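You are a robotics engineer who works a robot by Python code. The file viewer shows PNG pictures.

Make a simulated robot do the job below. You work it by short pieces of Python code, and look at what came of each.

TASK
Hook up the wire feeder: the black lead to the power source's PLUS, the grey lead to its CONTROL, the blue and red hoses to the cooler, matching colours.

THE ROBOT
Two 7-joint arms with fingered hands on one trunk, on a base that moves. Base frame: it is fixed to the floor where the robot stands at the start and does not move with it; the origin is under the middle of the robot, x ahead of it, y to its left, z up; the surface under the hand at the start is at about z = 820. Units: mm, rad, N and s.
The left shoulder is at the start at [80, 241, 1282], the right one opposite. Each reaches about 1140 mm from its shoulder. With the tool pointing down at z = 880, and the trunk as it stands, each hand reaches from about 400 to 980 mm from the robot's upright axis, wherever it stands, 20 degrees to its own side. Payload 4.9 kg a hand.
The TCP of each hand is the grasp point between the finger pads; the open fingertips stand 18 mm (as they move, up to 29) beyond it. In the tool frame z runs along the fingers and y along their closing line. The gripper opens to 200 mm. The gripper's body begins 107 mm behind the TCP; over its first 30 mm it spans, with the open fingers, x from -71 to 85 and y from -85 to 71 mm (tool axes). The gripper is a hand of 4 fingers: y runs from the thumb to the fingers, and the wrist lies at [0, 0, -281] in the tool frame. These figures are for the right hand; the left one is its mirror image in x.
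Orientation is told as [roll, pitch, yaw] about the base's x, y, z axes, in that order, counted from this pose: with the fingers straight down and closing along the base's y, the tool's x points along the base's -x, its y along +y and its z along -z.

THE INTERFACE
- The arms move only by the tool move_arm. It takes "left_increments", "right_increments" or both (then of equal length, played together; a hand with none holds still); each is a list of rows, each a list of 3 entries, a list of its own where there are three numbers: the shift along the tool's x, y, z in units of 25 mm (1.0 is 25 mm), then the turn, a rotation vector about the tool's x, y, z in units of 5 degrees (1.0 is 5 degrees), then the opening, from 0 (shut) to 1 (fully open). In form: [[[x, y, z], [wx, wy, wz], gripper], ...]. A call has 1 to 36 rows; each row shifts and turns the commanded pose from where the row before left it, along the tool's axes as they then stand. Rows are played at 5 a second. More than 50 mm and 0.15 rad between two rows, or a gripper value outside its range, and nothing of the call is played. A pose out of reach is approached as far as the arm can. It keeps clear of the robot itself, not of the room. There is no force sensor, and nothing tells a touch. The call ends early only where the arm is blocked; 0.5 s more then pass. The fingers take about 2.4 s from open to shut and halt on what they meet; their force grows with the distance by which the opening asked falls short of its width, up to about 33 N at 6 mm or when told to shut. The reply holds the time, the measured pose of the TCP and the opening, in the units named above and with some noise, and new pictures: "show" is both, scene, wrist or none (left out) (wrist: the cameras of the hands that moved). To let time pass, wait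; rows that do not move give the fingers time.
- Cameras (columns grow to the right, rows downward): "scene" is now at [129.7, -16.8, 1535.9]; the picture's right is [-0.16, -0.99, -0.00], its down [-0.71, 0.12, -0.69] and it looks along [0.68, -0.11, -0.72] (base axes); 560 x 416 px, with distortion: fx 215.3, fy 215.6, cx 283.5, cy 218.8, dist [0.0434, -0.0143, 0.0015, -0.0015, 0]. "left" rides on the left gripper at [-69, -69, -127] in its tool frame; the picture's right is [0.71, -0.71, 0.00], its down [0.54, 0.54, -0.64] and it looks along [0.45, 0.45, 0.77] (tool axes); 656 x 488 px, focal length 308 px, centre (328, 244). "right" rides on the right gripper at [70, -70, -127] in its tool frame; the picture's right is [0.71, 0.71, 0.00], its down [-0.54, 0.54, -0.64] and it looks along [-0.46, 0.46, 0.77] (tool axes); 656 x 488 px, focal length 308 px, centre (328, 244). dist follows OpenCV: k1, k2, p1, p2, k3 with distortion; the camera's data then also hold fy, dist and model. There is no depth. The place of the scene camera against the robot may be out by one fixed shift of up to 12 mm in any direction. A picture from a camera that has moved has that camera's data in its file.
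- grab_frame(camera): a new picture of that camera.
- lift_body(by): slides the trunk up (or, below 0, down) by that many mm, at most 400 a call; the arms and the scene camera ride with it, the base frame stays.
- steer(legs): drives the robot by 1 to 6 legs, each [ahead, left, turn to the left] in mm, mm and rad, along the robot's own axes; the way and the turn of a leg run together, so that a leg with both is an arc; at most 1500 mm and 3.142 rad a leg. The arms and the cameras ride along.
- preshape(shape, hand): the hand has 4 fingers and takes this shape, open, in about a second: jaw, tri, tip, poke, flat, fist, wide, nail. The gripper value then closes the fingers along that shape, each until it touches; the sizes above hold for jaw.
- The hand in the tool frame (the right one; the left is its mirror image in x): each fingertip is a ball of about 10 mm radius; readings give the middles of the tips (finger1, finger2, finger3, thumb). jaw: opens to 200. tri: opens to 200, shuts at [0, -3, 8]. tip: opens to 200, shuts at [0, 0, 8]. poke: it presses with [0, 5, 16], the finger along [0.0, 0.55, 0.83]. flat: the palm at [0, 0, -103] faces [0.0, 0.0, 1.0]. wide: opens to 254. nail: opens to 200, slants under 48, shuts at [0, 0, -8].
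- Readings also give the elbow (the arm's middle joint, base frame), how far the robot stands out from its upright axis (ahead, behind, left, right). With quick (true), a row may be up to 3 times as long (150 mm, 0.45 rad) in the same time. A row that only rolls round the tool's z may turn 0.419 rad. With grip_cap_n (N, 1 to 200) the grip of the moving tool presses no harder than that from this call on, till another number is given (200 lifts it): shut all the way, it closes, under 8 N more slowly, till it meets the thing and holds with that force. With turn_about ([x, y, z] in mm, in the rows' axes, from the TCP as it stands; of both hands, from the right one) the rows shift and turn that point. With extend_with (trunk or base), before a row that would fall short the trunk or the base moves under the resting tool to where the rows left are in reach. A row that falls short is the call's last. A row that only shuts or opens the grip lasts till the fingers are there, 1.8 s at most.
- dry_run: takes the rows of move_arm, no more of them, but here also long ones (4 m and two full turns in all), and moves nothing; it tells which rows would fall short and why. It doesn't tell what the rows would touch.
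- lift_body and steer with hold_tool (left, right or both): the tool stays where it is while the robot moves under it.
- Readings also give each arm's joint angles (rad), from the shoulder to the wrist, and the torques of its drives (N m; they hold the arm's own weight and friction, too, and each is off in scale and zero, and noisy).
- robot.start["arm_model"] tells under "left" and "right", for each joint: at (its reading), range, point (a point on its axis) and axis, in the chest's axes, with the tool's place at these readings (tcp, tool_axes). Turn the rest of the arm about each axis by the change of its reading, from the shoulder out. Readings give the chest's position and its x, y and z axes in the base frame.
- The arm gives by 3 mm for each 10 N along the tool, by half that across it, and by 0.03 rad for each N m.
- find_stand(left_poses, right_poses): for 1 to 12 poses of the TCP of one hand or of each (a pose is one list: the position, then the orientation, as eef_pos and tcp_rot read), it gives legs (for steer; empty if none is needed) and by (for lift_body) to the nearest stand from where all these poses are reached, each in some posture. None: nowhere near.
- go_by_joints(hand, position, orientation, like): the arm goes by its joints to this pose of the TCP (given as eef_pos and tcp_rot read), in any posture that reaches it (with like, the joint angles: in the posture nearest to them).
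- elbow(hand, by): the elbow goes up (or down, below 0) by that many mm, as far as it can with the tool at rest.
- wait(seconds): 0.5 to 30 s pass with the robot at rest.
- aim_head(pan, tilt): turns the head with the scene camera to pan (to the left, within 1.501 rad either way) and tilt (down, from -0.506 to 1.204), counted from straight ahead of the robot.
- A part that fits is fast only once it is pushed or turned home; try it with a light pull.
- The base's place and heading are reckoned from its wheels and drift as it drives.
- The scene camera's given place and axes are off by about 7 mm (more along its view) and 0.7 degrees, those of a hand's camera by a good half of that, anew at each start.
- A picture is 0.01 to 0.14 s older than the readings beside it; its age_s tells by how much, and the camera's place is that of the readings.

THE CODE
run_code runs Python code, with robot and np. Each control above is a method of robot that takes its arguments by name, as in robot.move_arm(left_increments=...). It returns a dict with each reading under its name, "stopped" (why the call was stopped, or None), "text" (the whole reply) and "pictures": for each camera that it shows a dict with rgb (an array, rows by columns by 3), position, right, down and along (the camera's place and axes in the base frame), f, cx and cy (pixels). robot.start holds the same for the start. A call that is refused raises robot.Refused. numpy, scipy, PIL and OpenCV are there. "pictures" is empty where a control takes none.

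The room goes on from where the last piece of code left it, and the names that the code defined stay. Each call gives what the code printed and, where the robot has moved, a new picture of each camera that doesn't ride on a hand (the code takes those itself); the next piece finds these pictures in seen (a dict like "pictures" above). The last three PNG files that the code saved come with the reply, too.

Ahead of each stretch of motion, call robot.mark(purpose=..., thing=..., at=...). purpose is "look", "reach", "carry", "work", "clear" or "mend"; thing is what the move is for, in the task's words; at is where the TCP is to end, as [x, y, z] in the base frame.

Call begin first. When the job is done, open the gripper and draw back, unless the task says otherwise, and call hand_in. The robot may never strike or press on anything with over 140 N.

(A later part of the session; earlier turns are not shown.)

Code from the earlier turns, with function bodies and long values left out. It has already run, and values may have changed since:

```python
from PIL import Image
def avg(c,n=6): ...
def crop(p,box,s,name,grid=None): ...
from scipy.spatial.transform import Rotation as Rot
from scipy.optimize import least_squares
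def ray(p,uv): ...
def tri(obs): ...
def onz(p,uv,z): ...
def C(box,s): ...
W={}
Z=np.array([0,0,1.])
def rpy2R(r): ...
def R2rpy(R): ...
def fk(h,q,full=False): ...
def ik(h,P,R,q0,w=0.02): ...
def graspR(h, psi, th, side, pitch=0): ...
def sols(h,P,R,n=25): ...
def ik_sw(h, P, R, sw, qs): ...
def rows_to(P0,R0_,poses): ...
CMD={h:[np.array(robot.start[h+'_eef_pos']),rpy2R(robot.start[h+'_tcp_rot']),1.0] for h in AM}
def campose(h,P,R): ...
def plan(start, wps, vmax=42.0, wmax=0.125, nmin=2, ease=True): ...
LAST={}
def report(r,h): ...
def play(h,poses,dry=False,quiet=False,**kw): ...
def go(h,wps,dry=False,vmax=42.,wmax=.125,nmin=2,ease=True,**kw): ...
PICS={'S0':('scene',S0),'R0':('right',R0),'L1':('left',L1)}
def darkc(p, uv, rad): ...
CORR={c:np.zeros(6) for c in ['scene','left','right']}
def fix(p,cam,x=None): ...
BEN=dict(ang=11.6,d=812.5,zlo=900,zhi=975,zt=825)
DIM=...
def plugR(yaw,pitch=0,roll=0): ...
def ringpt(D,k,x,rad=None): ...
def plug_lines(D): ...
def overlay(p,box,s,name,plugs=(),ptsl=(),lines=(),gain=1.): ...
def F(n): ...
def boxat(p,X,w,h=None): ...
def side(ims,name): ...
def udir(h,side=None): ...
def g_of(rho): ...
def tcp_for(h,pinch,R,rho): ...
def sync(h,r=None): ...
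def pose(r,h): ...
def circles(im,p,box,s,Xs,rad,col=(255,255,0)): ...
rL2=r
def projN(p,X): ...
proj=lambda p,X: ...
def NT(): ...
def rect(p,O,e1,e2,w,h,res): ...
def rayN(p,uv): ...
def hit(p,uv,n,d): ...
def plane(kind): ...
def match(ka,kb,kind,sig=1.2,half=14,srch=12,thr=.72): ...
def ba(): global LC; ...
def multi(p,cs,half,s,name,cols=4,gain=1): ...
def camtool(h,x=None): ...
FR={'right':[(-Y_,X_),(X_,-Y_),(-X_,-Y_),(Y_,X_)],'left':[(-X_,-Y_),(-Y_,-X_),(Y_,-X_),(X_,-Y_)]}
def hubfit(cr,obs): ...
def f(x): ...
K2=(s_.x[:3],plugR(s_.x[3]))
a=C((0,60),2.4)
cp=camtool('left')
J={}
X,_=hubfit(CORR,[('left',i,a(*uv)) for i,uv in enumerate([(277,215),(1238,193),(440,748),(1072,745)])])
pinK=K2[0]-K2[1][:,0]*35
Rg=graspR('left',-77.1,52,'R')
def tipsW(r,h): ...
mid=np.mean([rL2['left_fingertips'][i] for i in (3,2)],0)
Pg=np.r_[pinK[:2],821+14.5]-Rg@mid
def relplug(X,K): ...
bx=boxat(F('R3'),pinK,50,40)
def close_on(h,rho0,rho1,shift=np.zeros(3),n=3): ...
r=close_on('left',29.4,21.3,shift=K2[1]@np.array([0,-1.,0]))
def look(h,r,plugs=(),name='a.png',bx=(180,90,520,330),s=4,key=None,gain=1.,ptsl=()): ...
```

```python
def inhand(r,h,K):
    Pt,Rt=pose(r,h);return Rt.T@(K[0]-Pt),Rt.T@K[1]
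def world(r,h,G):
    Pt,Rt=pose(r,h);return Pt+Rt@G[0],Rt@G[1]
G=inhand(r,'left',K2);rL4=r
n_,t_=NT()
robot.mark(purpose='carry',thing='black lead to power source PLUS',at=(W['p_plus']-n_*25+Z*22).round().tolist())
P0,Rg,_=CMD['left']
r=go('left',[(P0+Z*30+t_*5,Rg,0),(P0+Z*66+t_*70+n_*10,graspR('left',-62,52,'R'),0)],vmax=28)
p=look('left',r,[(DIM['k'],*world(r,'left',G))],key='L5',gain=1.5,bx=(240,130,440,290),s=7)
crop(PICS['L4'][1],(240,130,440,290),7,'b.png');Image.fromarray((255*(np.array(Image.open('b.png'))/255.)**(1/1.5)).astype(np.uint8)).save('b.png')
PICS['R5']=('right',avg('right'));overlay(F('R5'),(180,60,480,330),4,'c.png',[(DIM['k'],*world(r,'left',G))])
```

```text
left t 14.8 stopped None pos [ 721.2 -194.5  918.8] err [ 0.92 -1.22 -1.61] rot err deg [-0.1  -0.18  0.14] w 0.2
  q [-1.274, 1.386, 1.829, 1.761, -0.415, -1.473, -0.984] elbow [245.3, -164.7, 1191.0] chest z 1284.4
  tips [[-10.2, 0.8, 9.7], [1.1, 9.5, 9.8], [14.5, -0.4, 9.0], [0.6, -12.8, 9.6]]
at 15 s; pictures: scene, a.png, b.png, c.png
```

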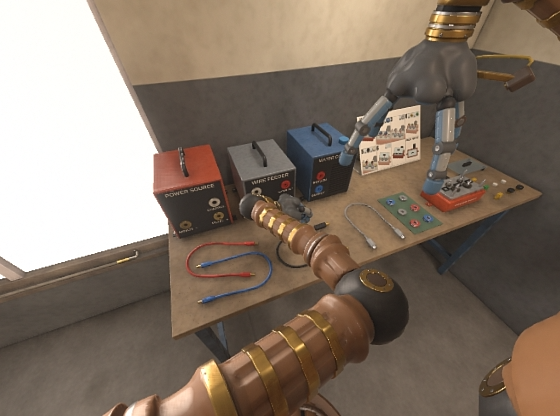

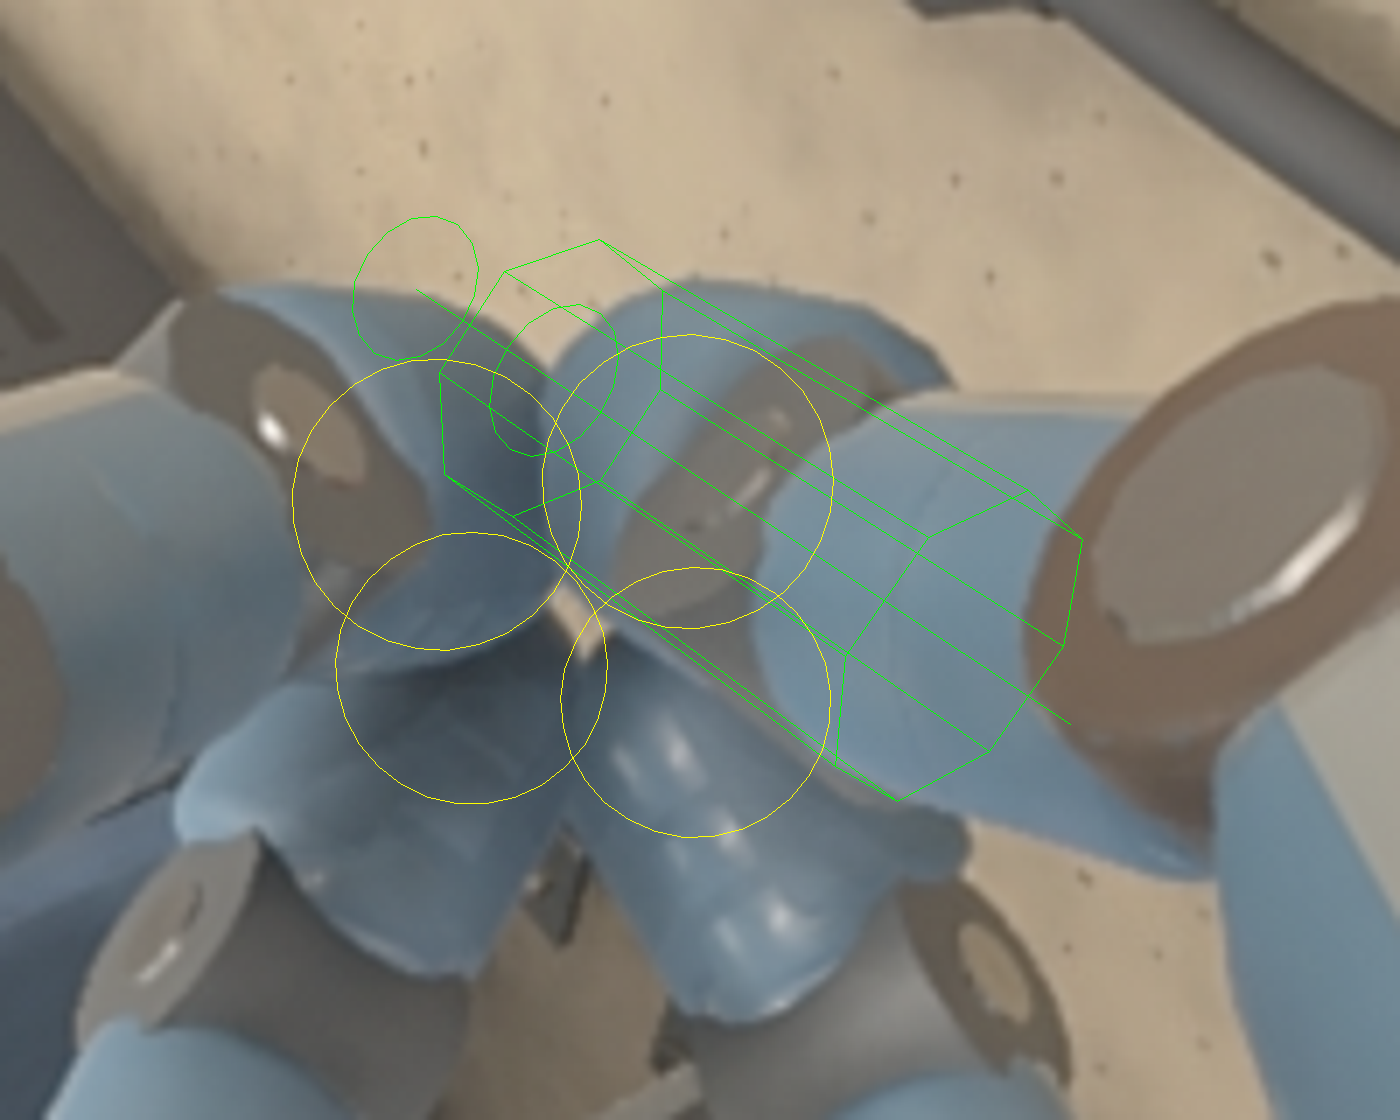

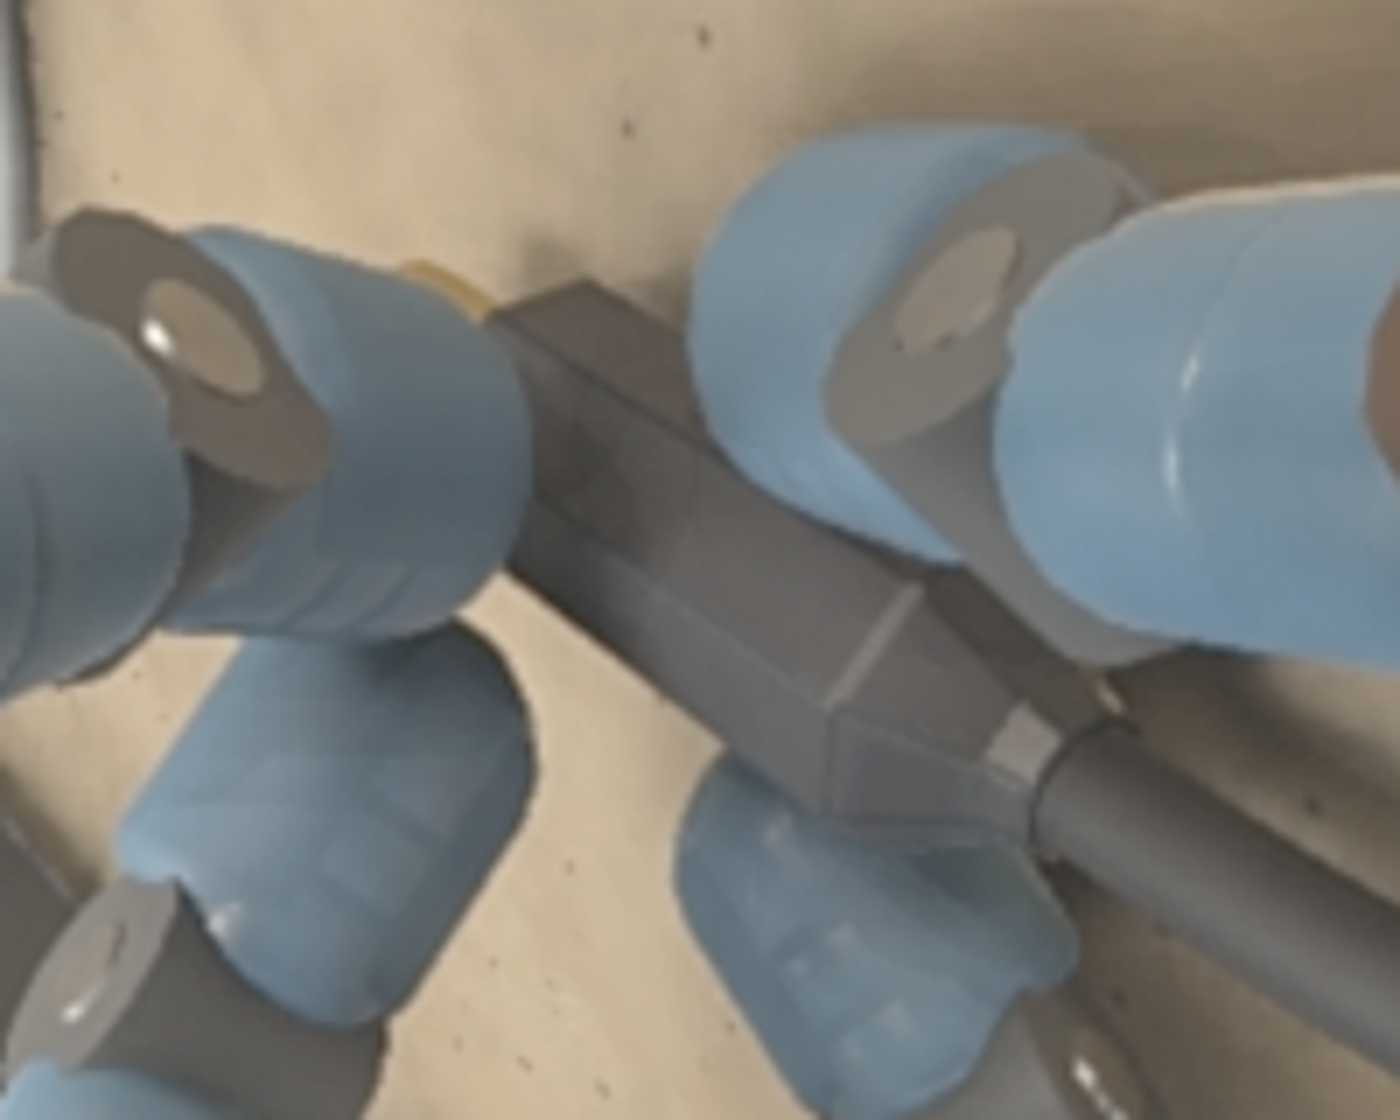

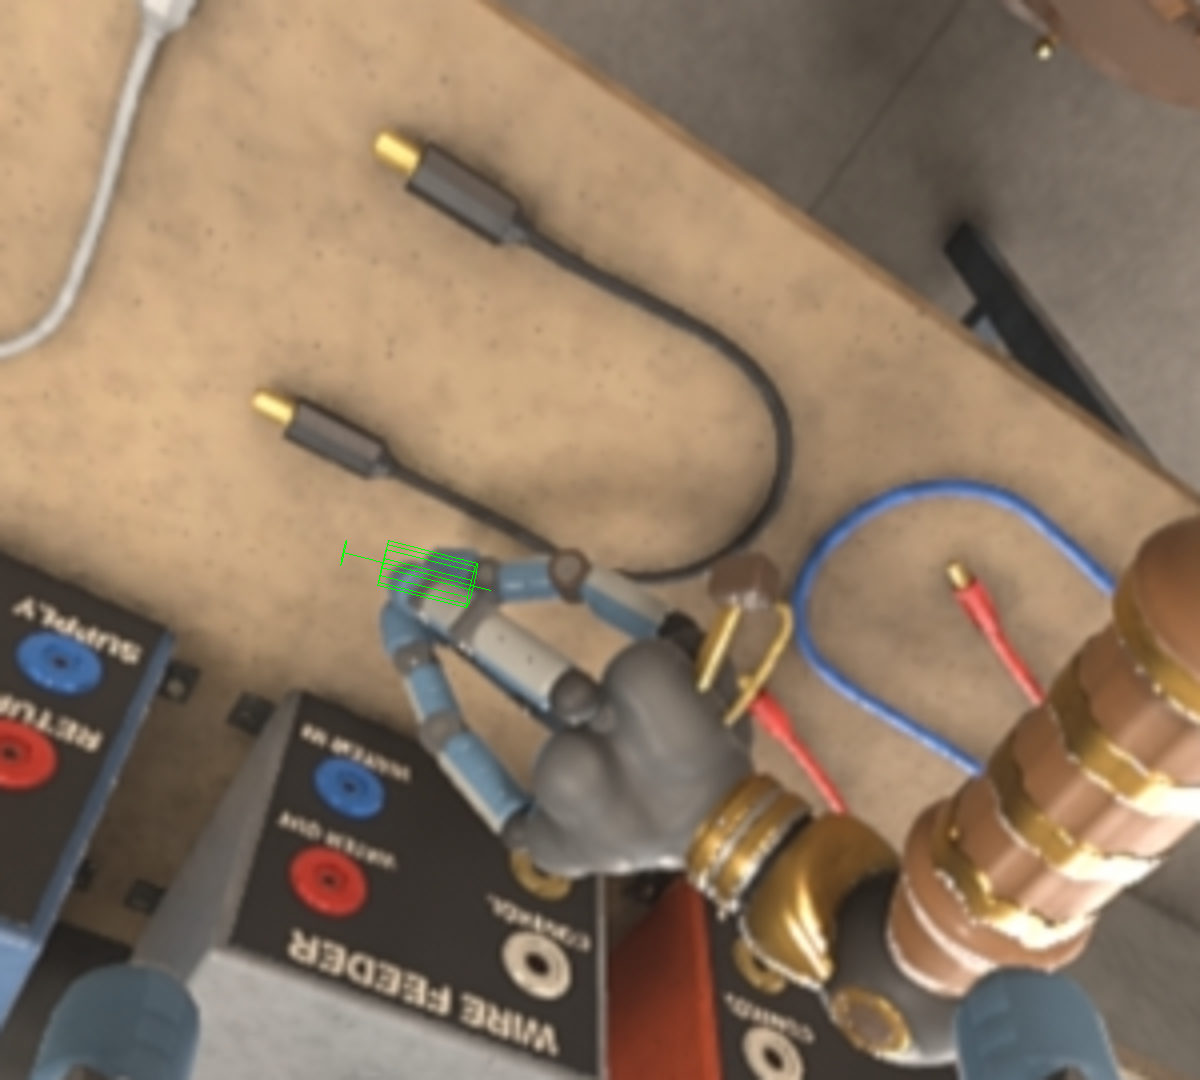

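```python
print(rL4['text']);print(r['text'])
a=C((240,130),7)
ob4=[(7,1,a(830,706)),(6,1,a(917,585)),(0,1,a(826,812)),(5,0,a(586,279)),(6,0,a(492,314))]
def fitplug(D,obs,K0,prior=None,zfix=None):
    # obs: (picture, point in plug frame, uv)
    def f(x):
        R=K0[1]@Rot.from_rotvec(np.radians(x[3:])).as_matrix();O=K0[0]+K0[1]@x[:3]
        return np.concatenate([(proj(p,O+R@X)-uv)/.4 for p,X,uv in obs]+[x/np.array(prior if prior is not None else [10,10,10,10,10,10])])
    s=least_squares(f,np.zeros(6));x=s.x;sd=np.sqrt(np.diag(np.linalg.inv(s.jac.T@s.jac)));print('fit d',x,'sd',sd,'max px',round(np.abs(s.fun[:-6]).max()*.4,2))
    return K0[0]+K0[1]@x[:3],K0[1]@Rot.from_rotvec(np.radians(x[3:])).as_matrix()
D=DIM['k'];K4=fitplug(D,[(F('L4'),ringpt(D,k,-D['L']*e),uv) for k,e,uv in ob4],K2,[5,5,2,3,3,5]);print(relplug(tipsW(rL4,'left'),K4))
bx=boxat(F('R5'),pinK,30,22);side([overlay(F('R0'),bx,12,None,[(D,*K2)]),overlay(F('R5'),bx,12,None,[(D,*K2)])],'a.png')
overlay(F('L5'),(0,0,656,488),2,'b.png',[(D,*K2)])
qc=np.array(r['left_joint angles'])
for sd in 'RT':
    qs=qc.copy()
    if sd=='T': qs=ik('left',Pg,graspR('left',-77,52,'T'),qc)[0]
    for nm,P_,psi in [('k2',Pg,-77),('m',(720,-150,920),-55),('m',(720,0,920),-20),('plus',(760,138,920),13),('k1',(583,-290,860),-95),('pow',(795,-28,920),13)]:
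        qs,mg,e,rr=ik_sw('left',P_,graspR('left',psi,52,sd),-75,qs);print(sd,nm,qs,round(mg,2),e,round(rr,3))
```

```text
time_s: 13.1
left_eef_pos: [727.0, -263.7, 854.3]
left_tcp_rot: [0.739, -0.59, -2.365]
left_grip_width: 26.9
left_shape: jaw
left_fingertips: [[-14.2, 0.7, 8.1], [0.4, 14.0, 7.6], [29.2, 0.4, 8.1], [0.0, -28.9, 9.4]]
left_joint angles: [-1.164, 1.288, 1.808, 1.428, -0.403, -1.487, -1.063]
left_joint torques: [0.06, 34.6, -13.74, 1.74, 1.59, -0.41, 0.16]
left_elbow: [286.8, -136.0, 1149.1]
right_eef_pos: [498.3, -313.8, 1301.9]
right_tcp_rot: [0.001, 0.001, 0.0]
right_grip_width: 199.5
right_shape: jaw
right_fingertips: [[108.4, 0.2, 7.5], [-1.3, 109.2, 9.0], [-109.1, -0.3, 8.4], [0.1, -110.6, 8.0]]
right_joint angles: [1.129, 1.766, -0.939, 2.053, 2.077, -2.009, -0.468]
right_joint torques: [-0.56, 24.53, 12.11, -4.93, 0.01, 0.06, 0.05]
right_elbow: [294.3, -618.6, 1394.7]
left joints allow a turn about the tool's z of: [2.618, -4.538]
trunk travel left (down, up): [-300.0, 540.0]
robot x, y, heading: [0.5, 4.6, -0.005]
stands out: [778.0, 300.0, 340.0, 706.0]
chest position: [5.3, -4.7, 1280.9]
chest axes: [[1.0, 0.0, -0.004], [0.0, 1.0, 0.0031], [0.004, -0.0031, 1.0]]
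head pan, tilt: [-0.164, 0.801]
time_s: 14.8
left_eef_pos: [721.2, -194.5, 918.8]
left_tcp_rot: [0.74, -0.591, -2.101]
left_grip_width: 0.2
left_shape: jaw
left_fingertips: [[-10.2, 0.8, 9.7], [1.1, 9.5, 9.8], [14.5, -0.4, 9.0], [0.6, -12.8, 9.6]]
left_joint angles: [-1.274, 1.386, 1.829, 1.761, -0.415, -1.473, -0.984]
left_joint torques: [-0.8, 32.05, -15.95, 1.92, 1.62, -0.3, 0.26]
left_elbow: [245.3, -164.7, 1191.0]
right_eef_pos: [498.4, -313.8, 1301.7]
right_tcp_rot: [0.001, 0.001, 0.0]
right_grip_width: 199.5
right_shape: jaw
right_fingertips: [[108.4, 0.2, 7.5], [-1.3, 109.2, 9.0], [-109.1, -0.3, 8.4], [0.1, -110.6, 8.0]]
right_joint angles: [1.129, 1.763, -0.942, 2.056, 2.073, -2.005, -0.468]
right_joint torques: [-0.23, 25.21, 12.29, -5.54, 0.1, -0.04, -0.01]
right_elbow: [293.8, -618.3, 1394.5]
left joints allow a turn about the tool's z of: [2.967, -4.538]
trunk travel left (down, up): [-300.0, 540.0]
robot x, y, heading: [0.5, 4.6, -0.005]
stands out: [760.0, 300.0, 334.0, 706.0]
chest position: [5.6, -4.2, 1284.4]
chest axes: [[1.0, 0.0, -0.0038], [0.0, 1.0, 0.0031], [0.0038, -0.0031, 1.0]]
head pan, tilt: [-0.164, 0.801]
fit d [-2.11  2.1   0.83 -0.6  -0.13  0.32] sd [0.97 0.6  0.68 0.97 0.46 0.58] max px 0.46
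[[-14.18 -10.71  24.73]
 [-15.05   9.03  24.57]
 [-33.07  20.16   0.78]
 [-32.28 -21.19  -0.6 ]]
R k2 [-1.18  1.13  1.6   1.4  -0.23 -1.53 -0.88] 0.48 [ 272.89 -117.69 1091.08] 0.0
R m [-1.33  1.16  1.67  1.85 -0.25 -1.52 -0.72] 0.48 [ 218.61 -146.95 1101.53] 0.0
R m [-1.45  1.15  1.78  2.1  -0.29 -1.19 -0.4 ] 0.41 [ 168.57 -156.83 1091.93] 0.0
R plus [-1.36  1.15  1.74  2.03 -0.62 -0.83  0.12] 0.5 [ 203.85 -148.56 1094.45] 0.0
R k1 [-1.38  1.12  1.67  1.61 -0.25 -1.8  -1.07] 0.2 [ 197.19 -144.22 1081.66] 0.0
R pow [-1.44  1.17  1.63  1.73 -1.08 -0.67  0.67] 0.42 [ 173.55 -162.26 1106.28] 0.0
T k2 [-1.18  1.13  1.6   1.4  -0.23 -1.53  0.69] 0.48 [ 272.83 -117.72 1091.07] 0.0
T m [-1.33  1.16  1.67  1.85 -0.25 -1.52  0.85] 0.48 [ 218.56 -146.97 1101.54] 0.0
T m [-1.45  1.15  1.78  2.1  -0.29 -1.19  1.17] 0.41 [ 168.56 -156.83 1091.93] 0.0
T plus [-1.36  1.15  1.74  2.03 -0.62 -0.83  1.69] 0.5 [ 203.9  -148.54 1094.44] 0.0
T k1 [-1.38  1.12  1.67  1.61 -0.25 -1.8   0.5 ] 0.2 [ 197.1  -144.25 1081.67] 0.0
T pow [-1.44  1.17  1.63  1.73 -1.08 -0.67  2.24] 0.42 [ 173.62 -162.24 1106.28] 0.0
at 15 s; pictures: a.png, b.png
```

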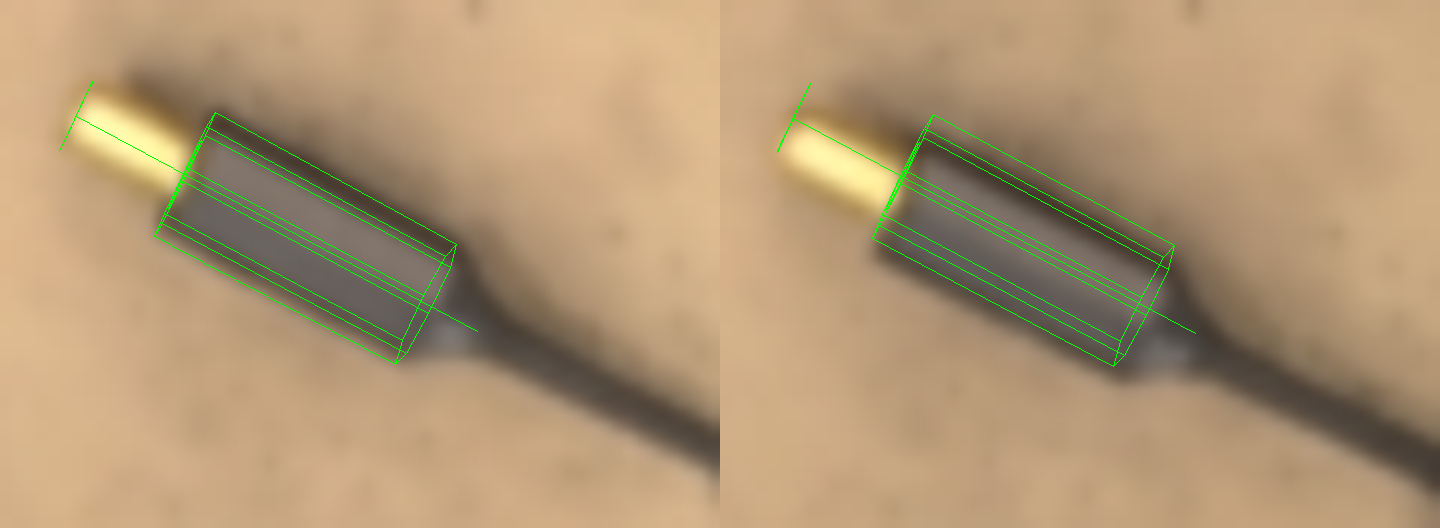

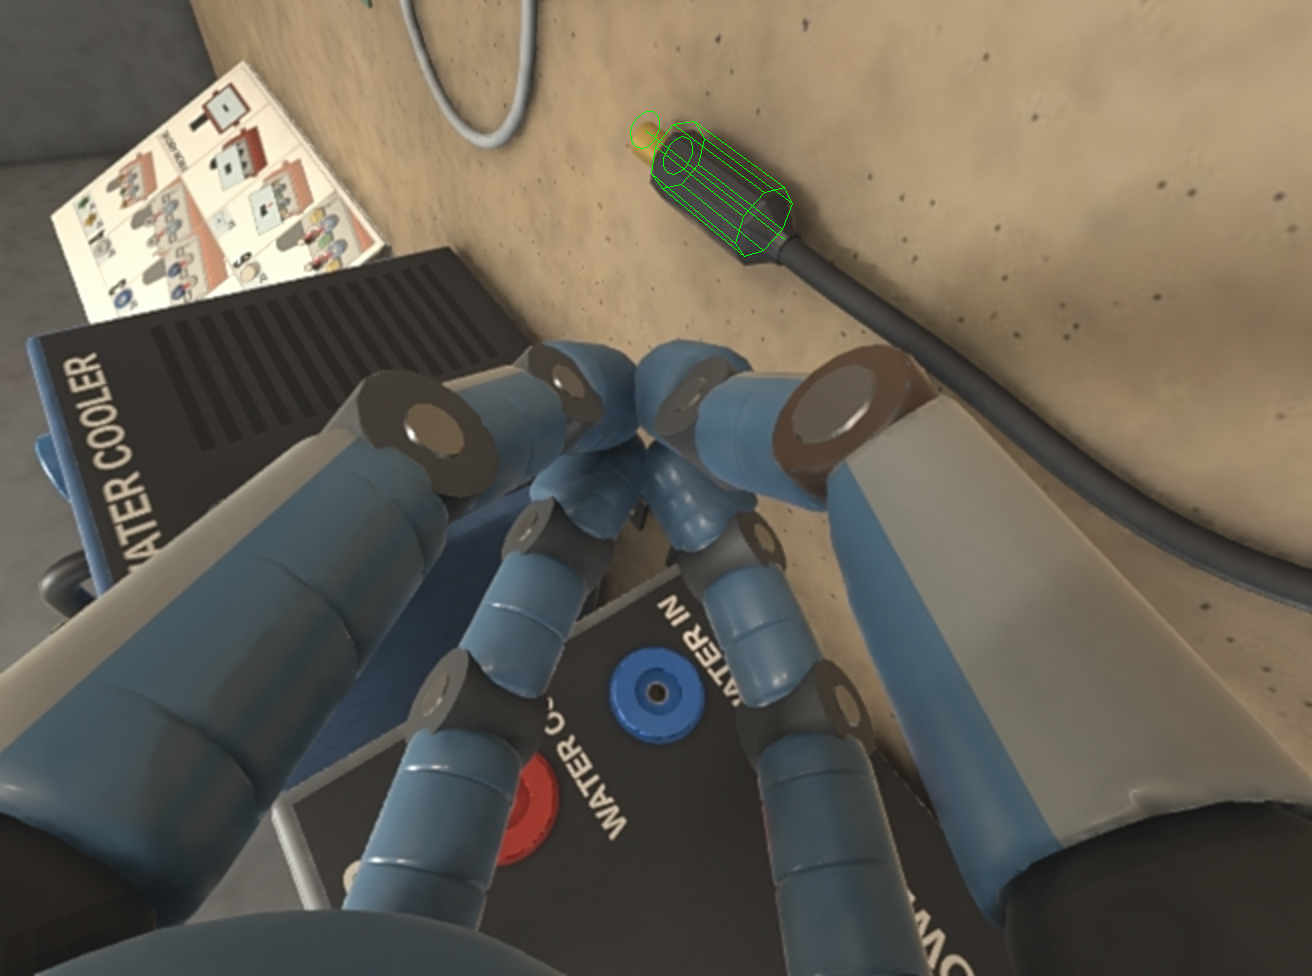

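```python
def flatfit(D,obs,K0):
    def f(x):
        R=plugR(x[2]);O=np.r_[x[:2],BEN['zt']+D['R']]
        return np.concatenate([(proj(p,O+R@X)-uv) for p,X,uv in obs])
    s=least_squares(f,np.r_[K0[0][:2],np.degrees(np.arctan2(K0[1][1,0],K0[1][0,0]))]);print('flat',s.x,'max px',round(np.abs(s.fun).max(),2))
    return np.r_[s.x[:2],BEN['zt']+D['R']],plugR(s.x[2])
def yaw(K): return np.degrees(np.arctan2(K[1][1,0],K[1][0,0]))
bx=boxat(F('R5'),pinK,30,22);a=C(bx[:2],12)
K2=(K2[0]+K2[1]@[0,3.3,0],plugR(-75.6))
side([overlay(F('R5'),bx,12,None,[(D,*K2)]),overlay(F('L5'),(305,45,410,145),6,None,[(D,*K2)],gain=1.5)],'a.png')
```

```text
at 15 s; pictures: a.png
```

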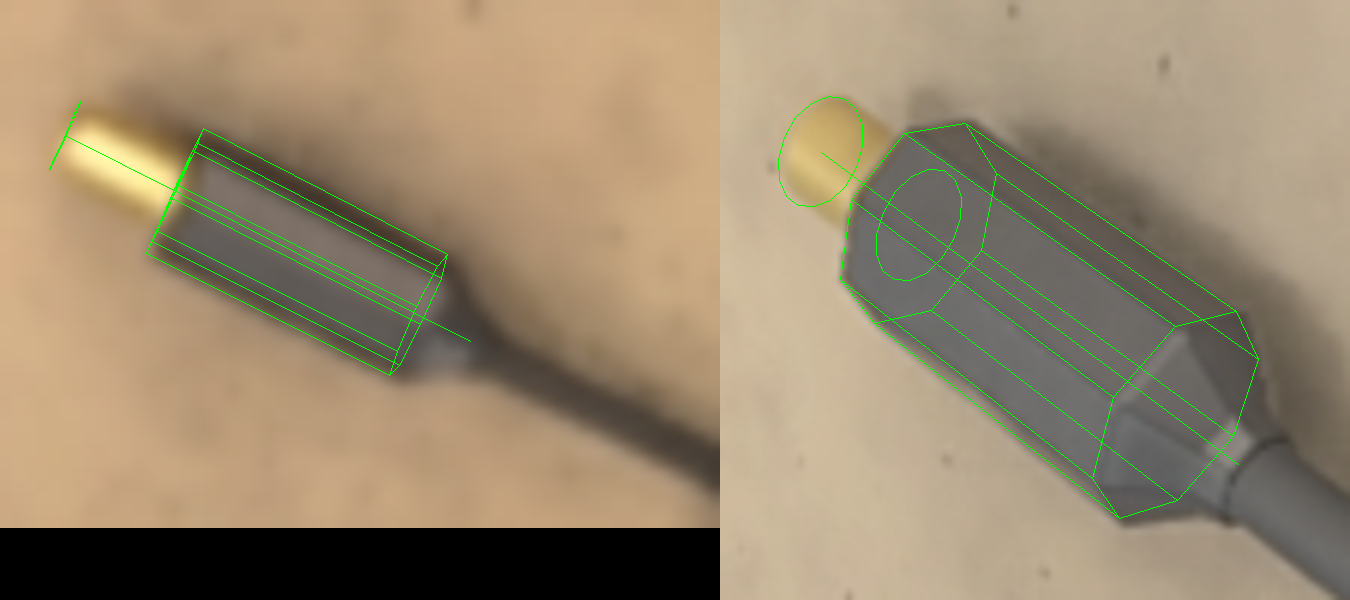

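```python
K2=(K2[0]+K2[1]@[-.8,.3,0],plugR(-76.2))
robot.mark(purpose='mend',thing='black lead, first plug (slipped from the grip)',at=[730,-266,856])
Rg=graspR('left',-76.2,52,'R');pinK=K2[0]-K2[1][:,0]*33.5
Pg=tcp_for('left',pinK+Z*1.3,Rg,28)
r=go('left',[(Pg+Z*38+t_*6,Rg,g_of(28.5)),(Pg,Rg,g_of(28.5))],vmax=20)
rel=relplug(tipsW(r,'left'),K2);print(rel)
m=rel[2:].mean(0);rho=(rel[2,1]-rel[3,1])/2
P,R,_=CMD['left'];u=R@udir('left');sh=K2[1]@np.array([-33.5-m[0],-m[1],1.0-m[2]]);print(sh,rho)
if np.linalg.norm(sh)<5:
    r=play('left',[(P+sh*.5,R,g_of(25.5)),(P+sh-u*(rho-25),R,g_of(23)),(P+sh-u*(rho-21.3),R,g_of(23))],quiet=True)
    print(r['time_s'],r['left_grip_width'],relplug(tipsW(r,'left'),K2).round(1).tolist())
    r=play('left',[(CMD['left'][0],R,0.)],quiet=True)
    print(r['time_s'],r['left_grip_width'],relplug(tipsW(r,'left'),K2).round(1).tolist(),r['left_fingertips'])
    for i in range(2):
        r=robot.wait(seconds=.5);print(r['time_s'],r['left_grip_width'],relplug(tipsW(r,'left'),K2).round(1).tolist(),r['left_fingertips'])
    LAST['r']=r;report(r,'left')
p=look('left',r,[(D,*K2)],key='L6',gain=1.5,bx=(240,130,440,290),s=7)
```

```text
left t 16.9 stopped None pos [ 730.1 -269.2  860.1] err [-0.27 -0.33 -0.16] rot err deg [-0.04 -0.12  0.07] w 61.2
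  q [-1.171, 1.3, 1.812, 1.426, -0.41, -1.463, -1.049] elbow [282.8, -139.3, 1152.8] chest z 1284.1
  tips [[-40.2, -1.2, 7.7], [0.1, 40.7, 7.7], [40.2, -0.2, 7.8], [-0.1, -40.0, 7.7]]
[[  0.75 -29.62  45.09]
 [  1.38  28.51  46.09]
 [-33.75  27.99   0.85]
 [-33.54 -28.65   1.09]]
[ 0.36 -0.06  0.03] 28.319794811501687
18.2 43.0 [[-26.3, -8.7, 29.4], [-25.7, 7.0, 29.1], [-29.3, 17.5, 17.3], [-32.8, -16.9, 8.5]]
19.2 33.8 [[-31.2, -5.4, 27.5], [-20.6, 4.6, 32.9], [-31.0, 8.4, 22.0], [-31.5, -12.1, 13.1]] [[-3.9, -4.0, -5.2], [-4.5, 10.7, -0.1], [8.7, 2.8, -1.6], [-0.5, -16.9, 3.4]]
19.8 26.8 [[-13.6, -12.4, 31.5], [-13.7, 13.2, 31.7], [-27.6, 11.0, 20.5], [-33.3, -19.7, 4.8]] [[-17.9, -0.3, 7.6], [0.2, 17.8, 7.5], [10.9, 3.9, 3.4], [0.3, -29.0, 8.4]]
20.4 16.7 [[-15.4, -6.8, 25.7], [-12.1, 9.8, 26.9], [-23.5, 10.9, 16.7], [-32.9, -20.7, 4.4]] [[-10.0, -0.5, 9.2], [-0.4, 13.3, 11.2], [11.1, 3.5, 8.4], [-0.3, -29.8, 8.3]]
left t 20.4 stopped None pos [ 729.9 -264.6  858. ] err [0.21 0.14 3.24] rot err deg [-0.17 -0.26  0.37] w 16.7
  q [-1.169, 1.293, 1.813, 1.429, -0.403, -1.466, -1.054] elbow [284.4, -136.8, 1150.5] chest z 1284.1
  tips [[-10.0, -0.5, 9.2], [-0.4, 13.3, 11.2], [11.1, 3.5, 8.4], [-0.3, -29.8, 8.3]]
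at 20 s; pictures: scene, a.png
```

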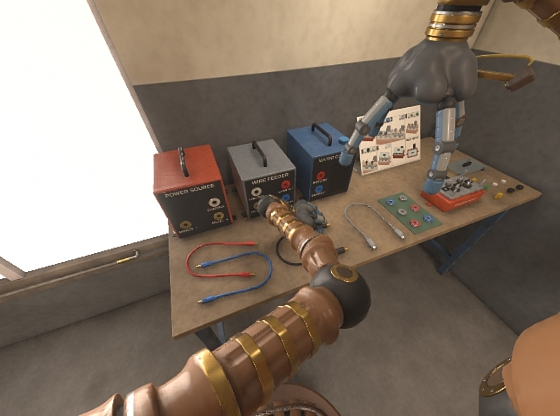

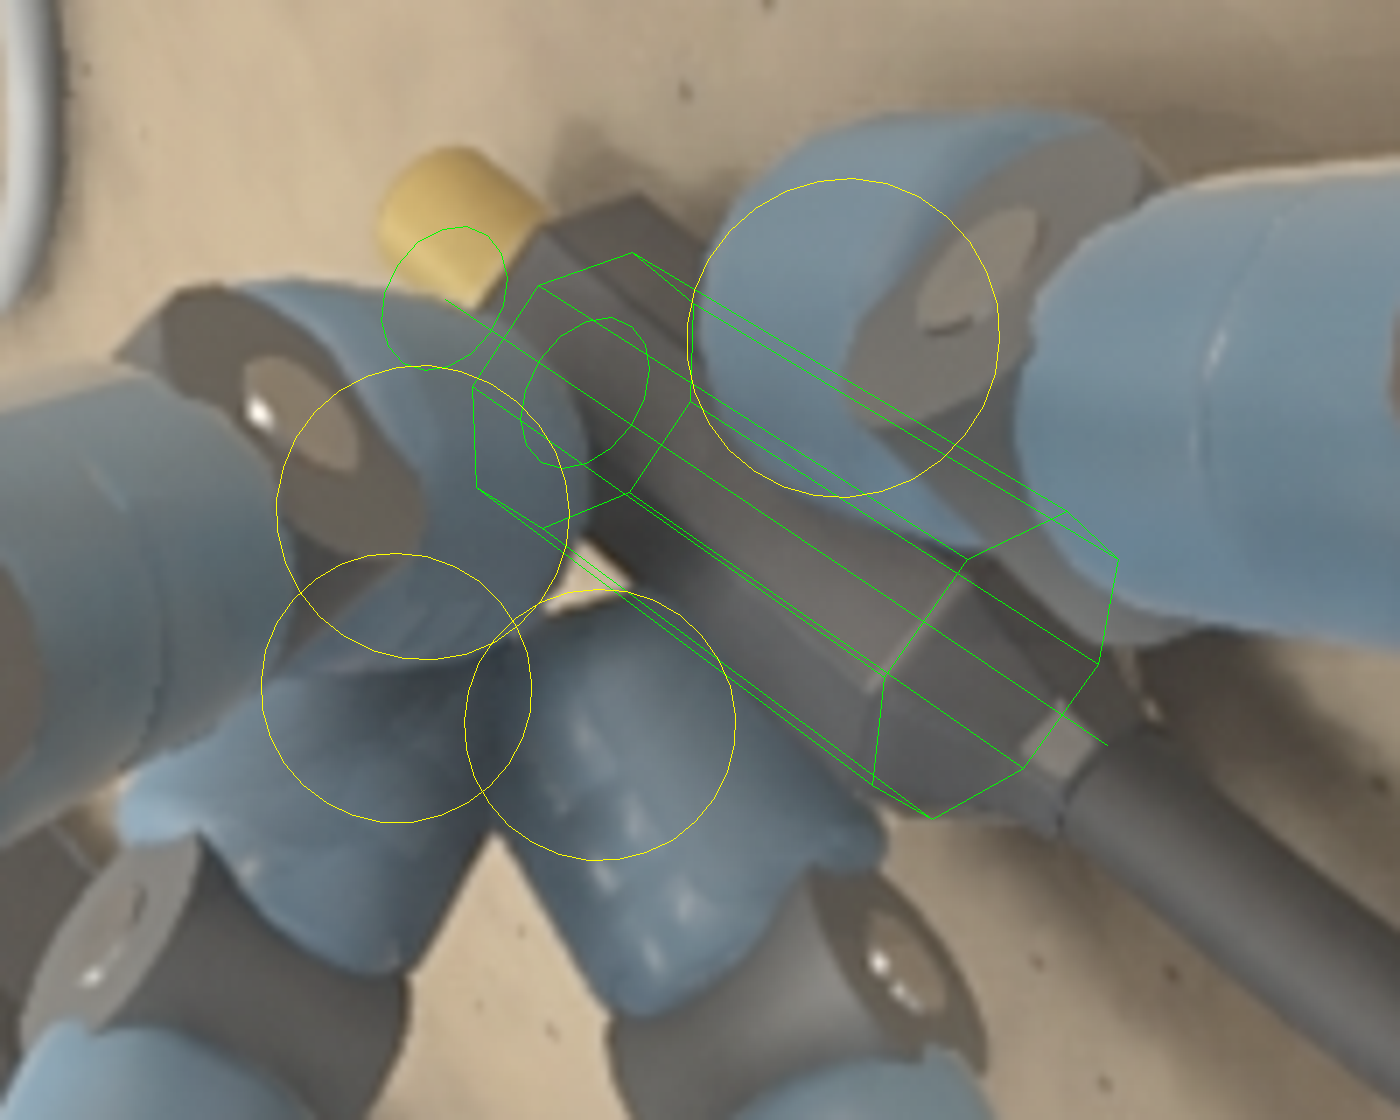

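```python
P,R,_=CMD['left']
r=play('left',[(P+Z*7,R,g_of(29)),(P+Z*13,R,g_of(29)),(P+Z*14,R,g_of(29)),(P+Z*14,R,g_of(29)),(P+Z*14,R,g_of(29)),(P+Z*14,R,g_of(29))])
print(relplug(tipsW(r,'left'),K2))
p=look('left',r,[(D,*K2)],key='L7',gain=1.5,bx=(270,130,450,280),s=8)
```

```text
left t 21.7 stopped None pos [ 728.4 -264.1  867.2] err [-1.29  0.64 -1.56] rot err deg [-0.05 -0.05  0.1 ] w 61.4
  q [-1.173, 1.304, 1.799, 1.445, -0.414, -1.484, -1.044] elbow [281.7, -138.5, 1155.6] chest z 1284.1
  tips [[-41.3, 0.8, 8.1], [0.0, 40.2, 7.6], [41.6, 0.2, 8.6], [0.5, -41.5, 7.3]]
[[ -2.93 -29.38  53.7 ]
 [ -4.24  27.68  52.99]
 [-38.93  28.79   6.87]
 [-40.12 -29.77   7.3 ]]
at 22 s; pictures: scene, a.png
```

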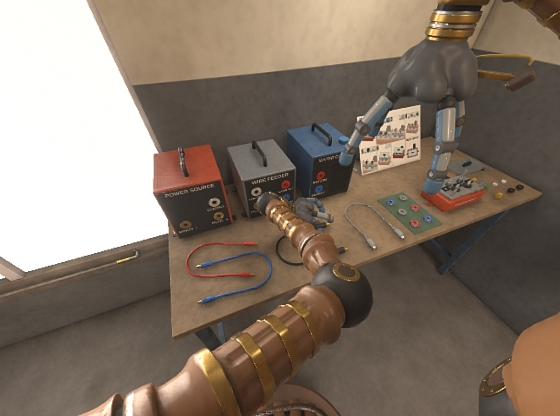

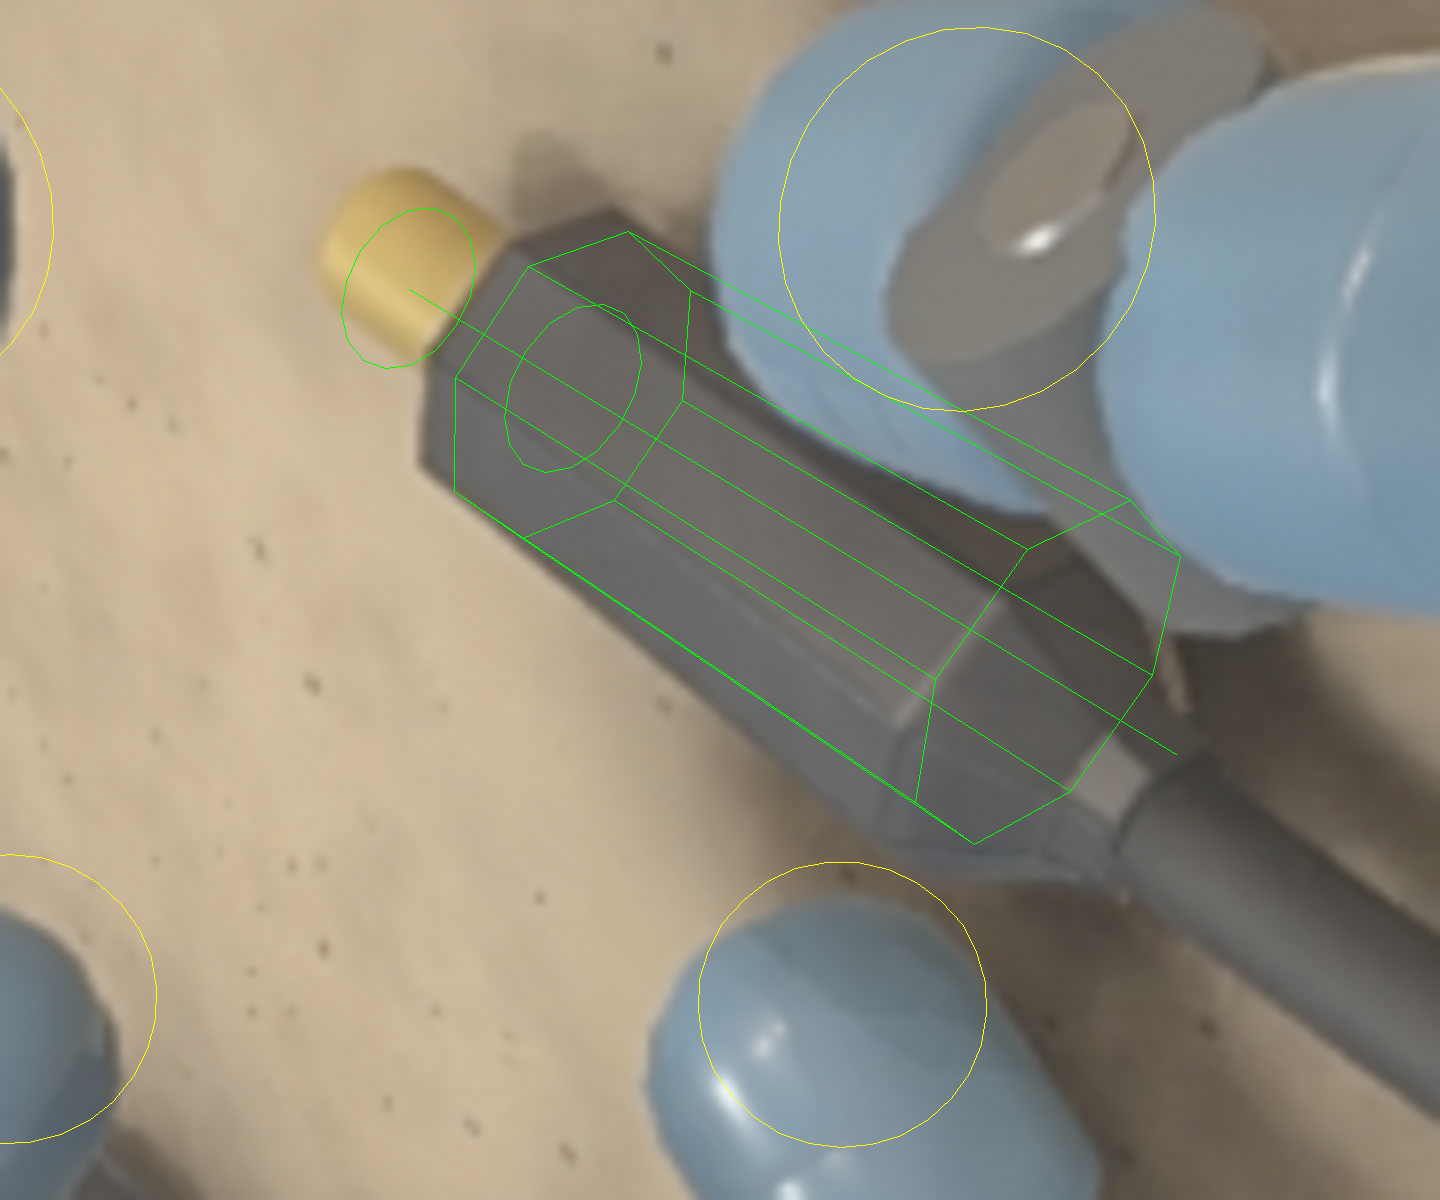

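```python
def poseFromPic(p,h):
    c=camtool(h,np.zeros(6));B=np.c_[p['right'],p['down'],p['along']];U,_,Vt=np.linalg.svd(B);R=U@Vt@np.c_[c['right'],c['down'],c['along']].T
    return p['position']-R@c['position'],R
print(pose(r,'left')[0],poseFromPic(PICS['L7'][1],'left')[0],PICS['L7'][1]['age_s'])
g=robot.grab_frame(camera='left');print(g['text'],g['taken']);p=g['pictures']['left'];print(poseFromPic(p,'left')[0],CMD['left'][0])
PICS['L7']=('left',avg('left',3));p=F('L7');bx=(270,130,450,280)
ct=camtool('left');ct['rgb']=p['rgb']
im=overlay(p,bx,8,None,[(D,*K2)],gain=1.5);circles(im,ct,bx,8,np.array(r['left_fingertips']),10).save('a.png')
```

```text
[ 728.4 -264.1  867.2] [ 729.58 -264.39  869.7 ] 0.04
taken 
[ 729.58 -264.39  869.7 ] [ 729.69 -264.74  868.76]
at 22 s; pictures: a.png
```

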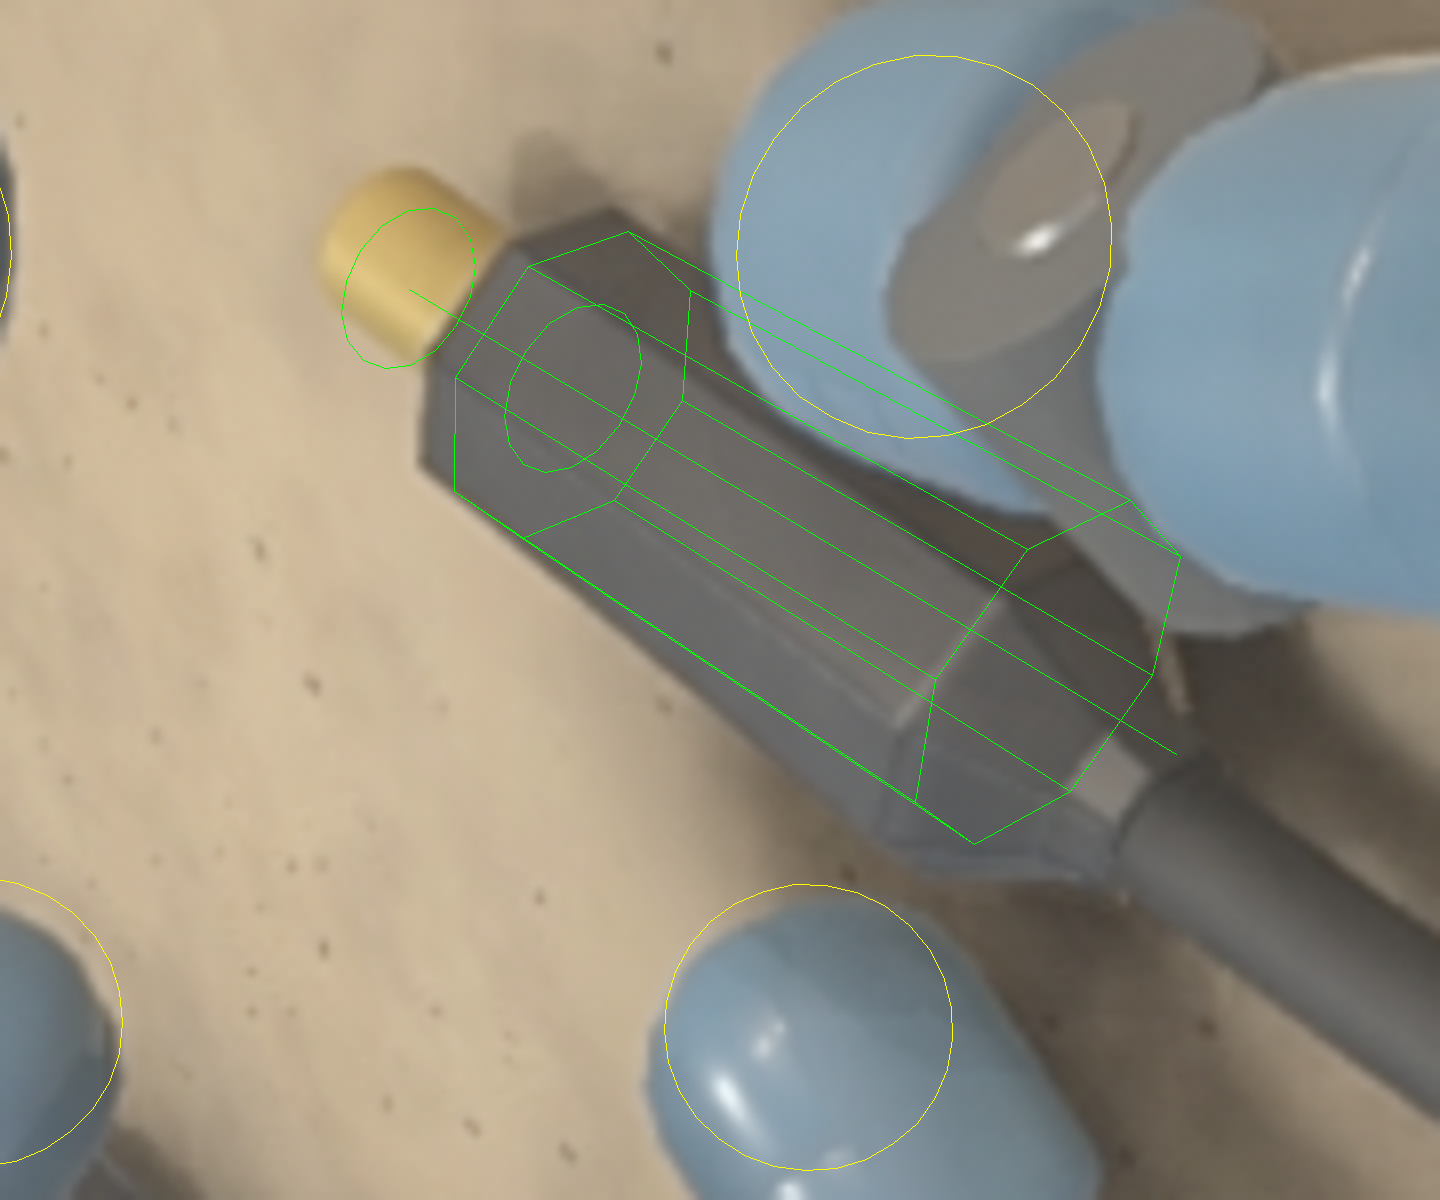

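```python
def picAt(h,key,P=None,R=None):
    # picture with the camera placed from the commanded pose (less noisy than a single reading)
    c=camtool(h);P=CMD[h][0] if P is None else P;R=CMD[h][1] if R is None else R
    return dict(c,rgb=PICS[key][1]['rgb'],position=P+R@c['position'],right=R@c['right'],down=R@c['down'],along=R@c['along'])
def tipsC(r,h): return CMD[h][0]+np.array(r[h+'_fingertips'])@CMD[h][1].T
a=C((270,130),8);p=picAt('left','L7')
ob7=[(7,1,a(895,722)),(6,1,a(1003,597)),(0,1,a(878,838)),(5,0,a(612,207)),(6,0,a(515,240)),(7,0,a(428,345)),(0,0,a(418,465))]
obs=[(p,ringpt(D,k,-D['L']*e),uv) for k,e,uv in ob7]
Kf=fitplug(D,obs,K2,[10,10,10,1,1,10]);print(Kf[0])
K2=flatfit(D,obs,K2)
Rg=graspR('left',yaw(K2),52,'R');pinK=K2[0]-K2[1][:,0]*34
Pg=tcp_for('left',pinK+Z*1.3,Rg,23.7);g=g_of(23.7)
r=play('left',[(Pg+Z*9,Rg,g),(Pg+Z*7,Rg,g),(Pg+Z*5,Rg,g),(Pg+Z*3,Rg,g),(Pg+Z*1,Rg,g),(Pg,Rg,g)])
print(relplug(tipsC(r,'left'),K2))
def look(h,r,key,plugs=(),name='a.png',bx=(270,130,450,280),s=8,gain=1.5,ptsl=()):
    PICS[key]=(h,avg(h,3));p=picAt(h,key);print('  cam-derived err',poseFromPic(PICS[key][1],h)[0]-CMD[h][0])
    im=circles(overlay(p,bx,s,None,plugs,ptsl,gain=gain),p,bx,s,tipsC(r,h),10)
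    if name: im.save(name)
    return p
p=look('left',r,'L8',[(D,*K2)])
```

```text
fit d [-0.73 -3.85  2.44  0.24  0.68 -5.73] sd [0.8  0.49 0.61 0.62 0.46 0.48] max px 0.78
[ 731.84 -291.    834.41]
flat [ 734.21 -293.23  -83.03] max px 1.08
left t 23.2 stopped None pos [ 730.7 -267.3  857.2] err [-0.39  0.4   0.33] rot err deg [ 0.06 -0.1   0.31] w 46.3
  q [-1.107, 1.29, 1.784, 1.346, -0.443, -1.541, -1.101] elbow [308.3, -124.0, 1150.8] chest z 1281.0
  tips [[-32.7, 0.3, 8.1], [0.0, 33.1, 8.0], [32.6, -0.2, 8.2], [0.0, -33.1, 7.7]]
[[ -4.96 -22.91  38.3 ]
 [ -5.    23.41  38.42]
 [-33.53  22.91   1.58]
 [-34.05 -23.41   1.72]]
  cam-derived err [-1.34  1.12 -0.71]
at 23 s; pictures: scene, a.png
```

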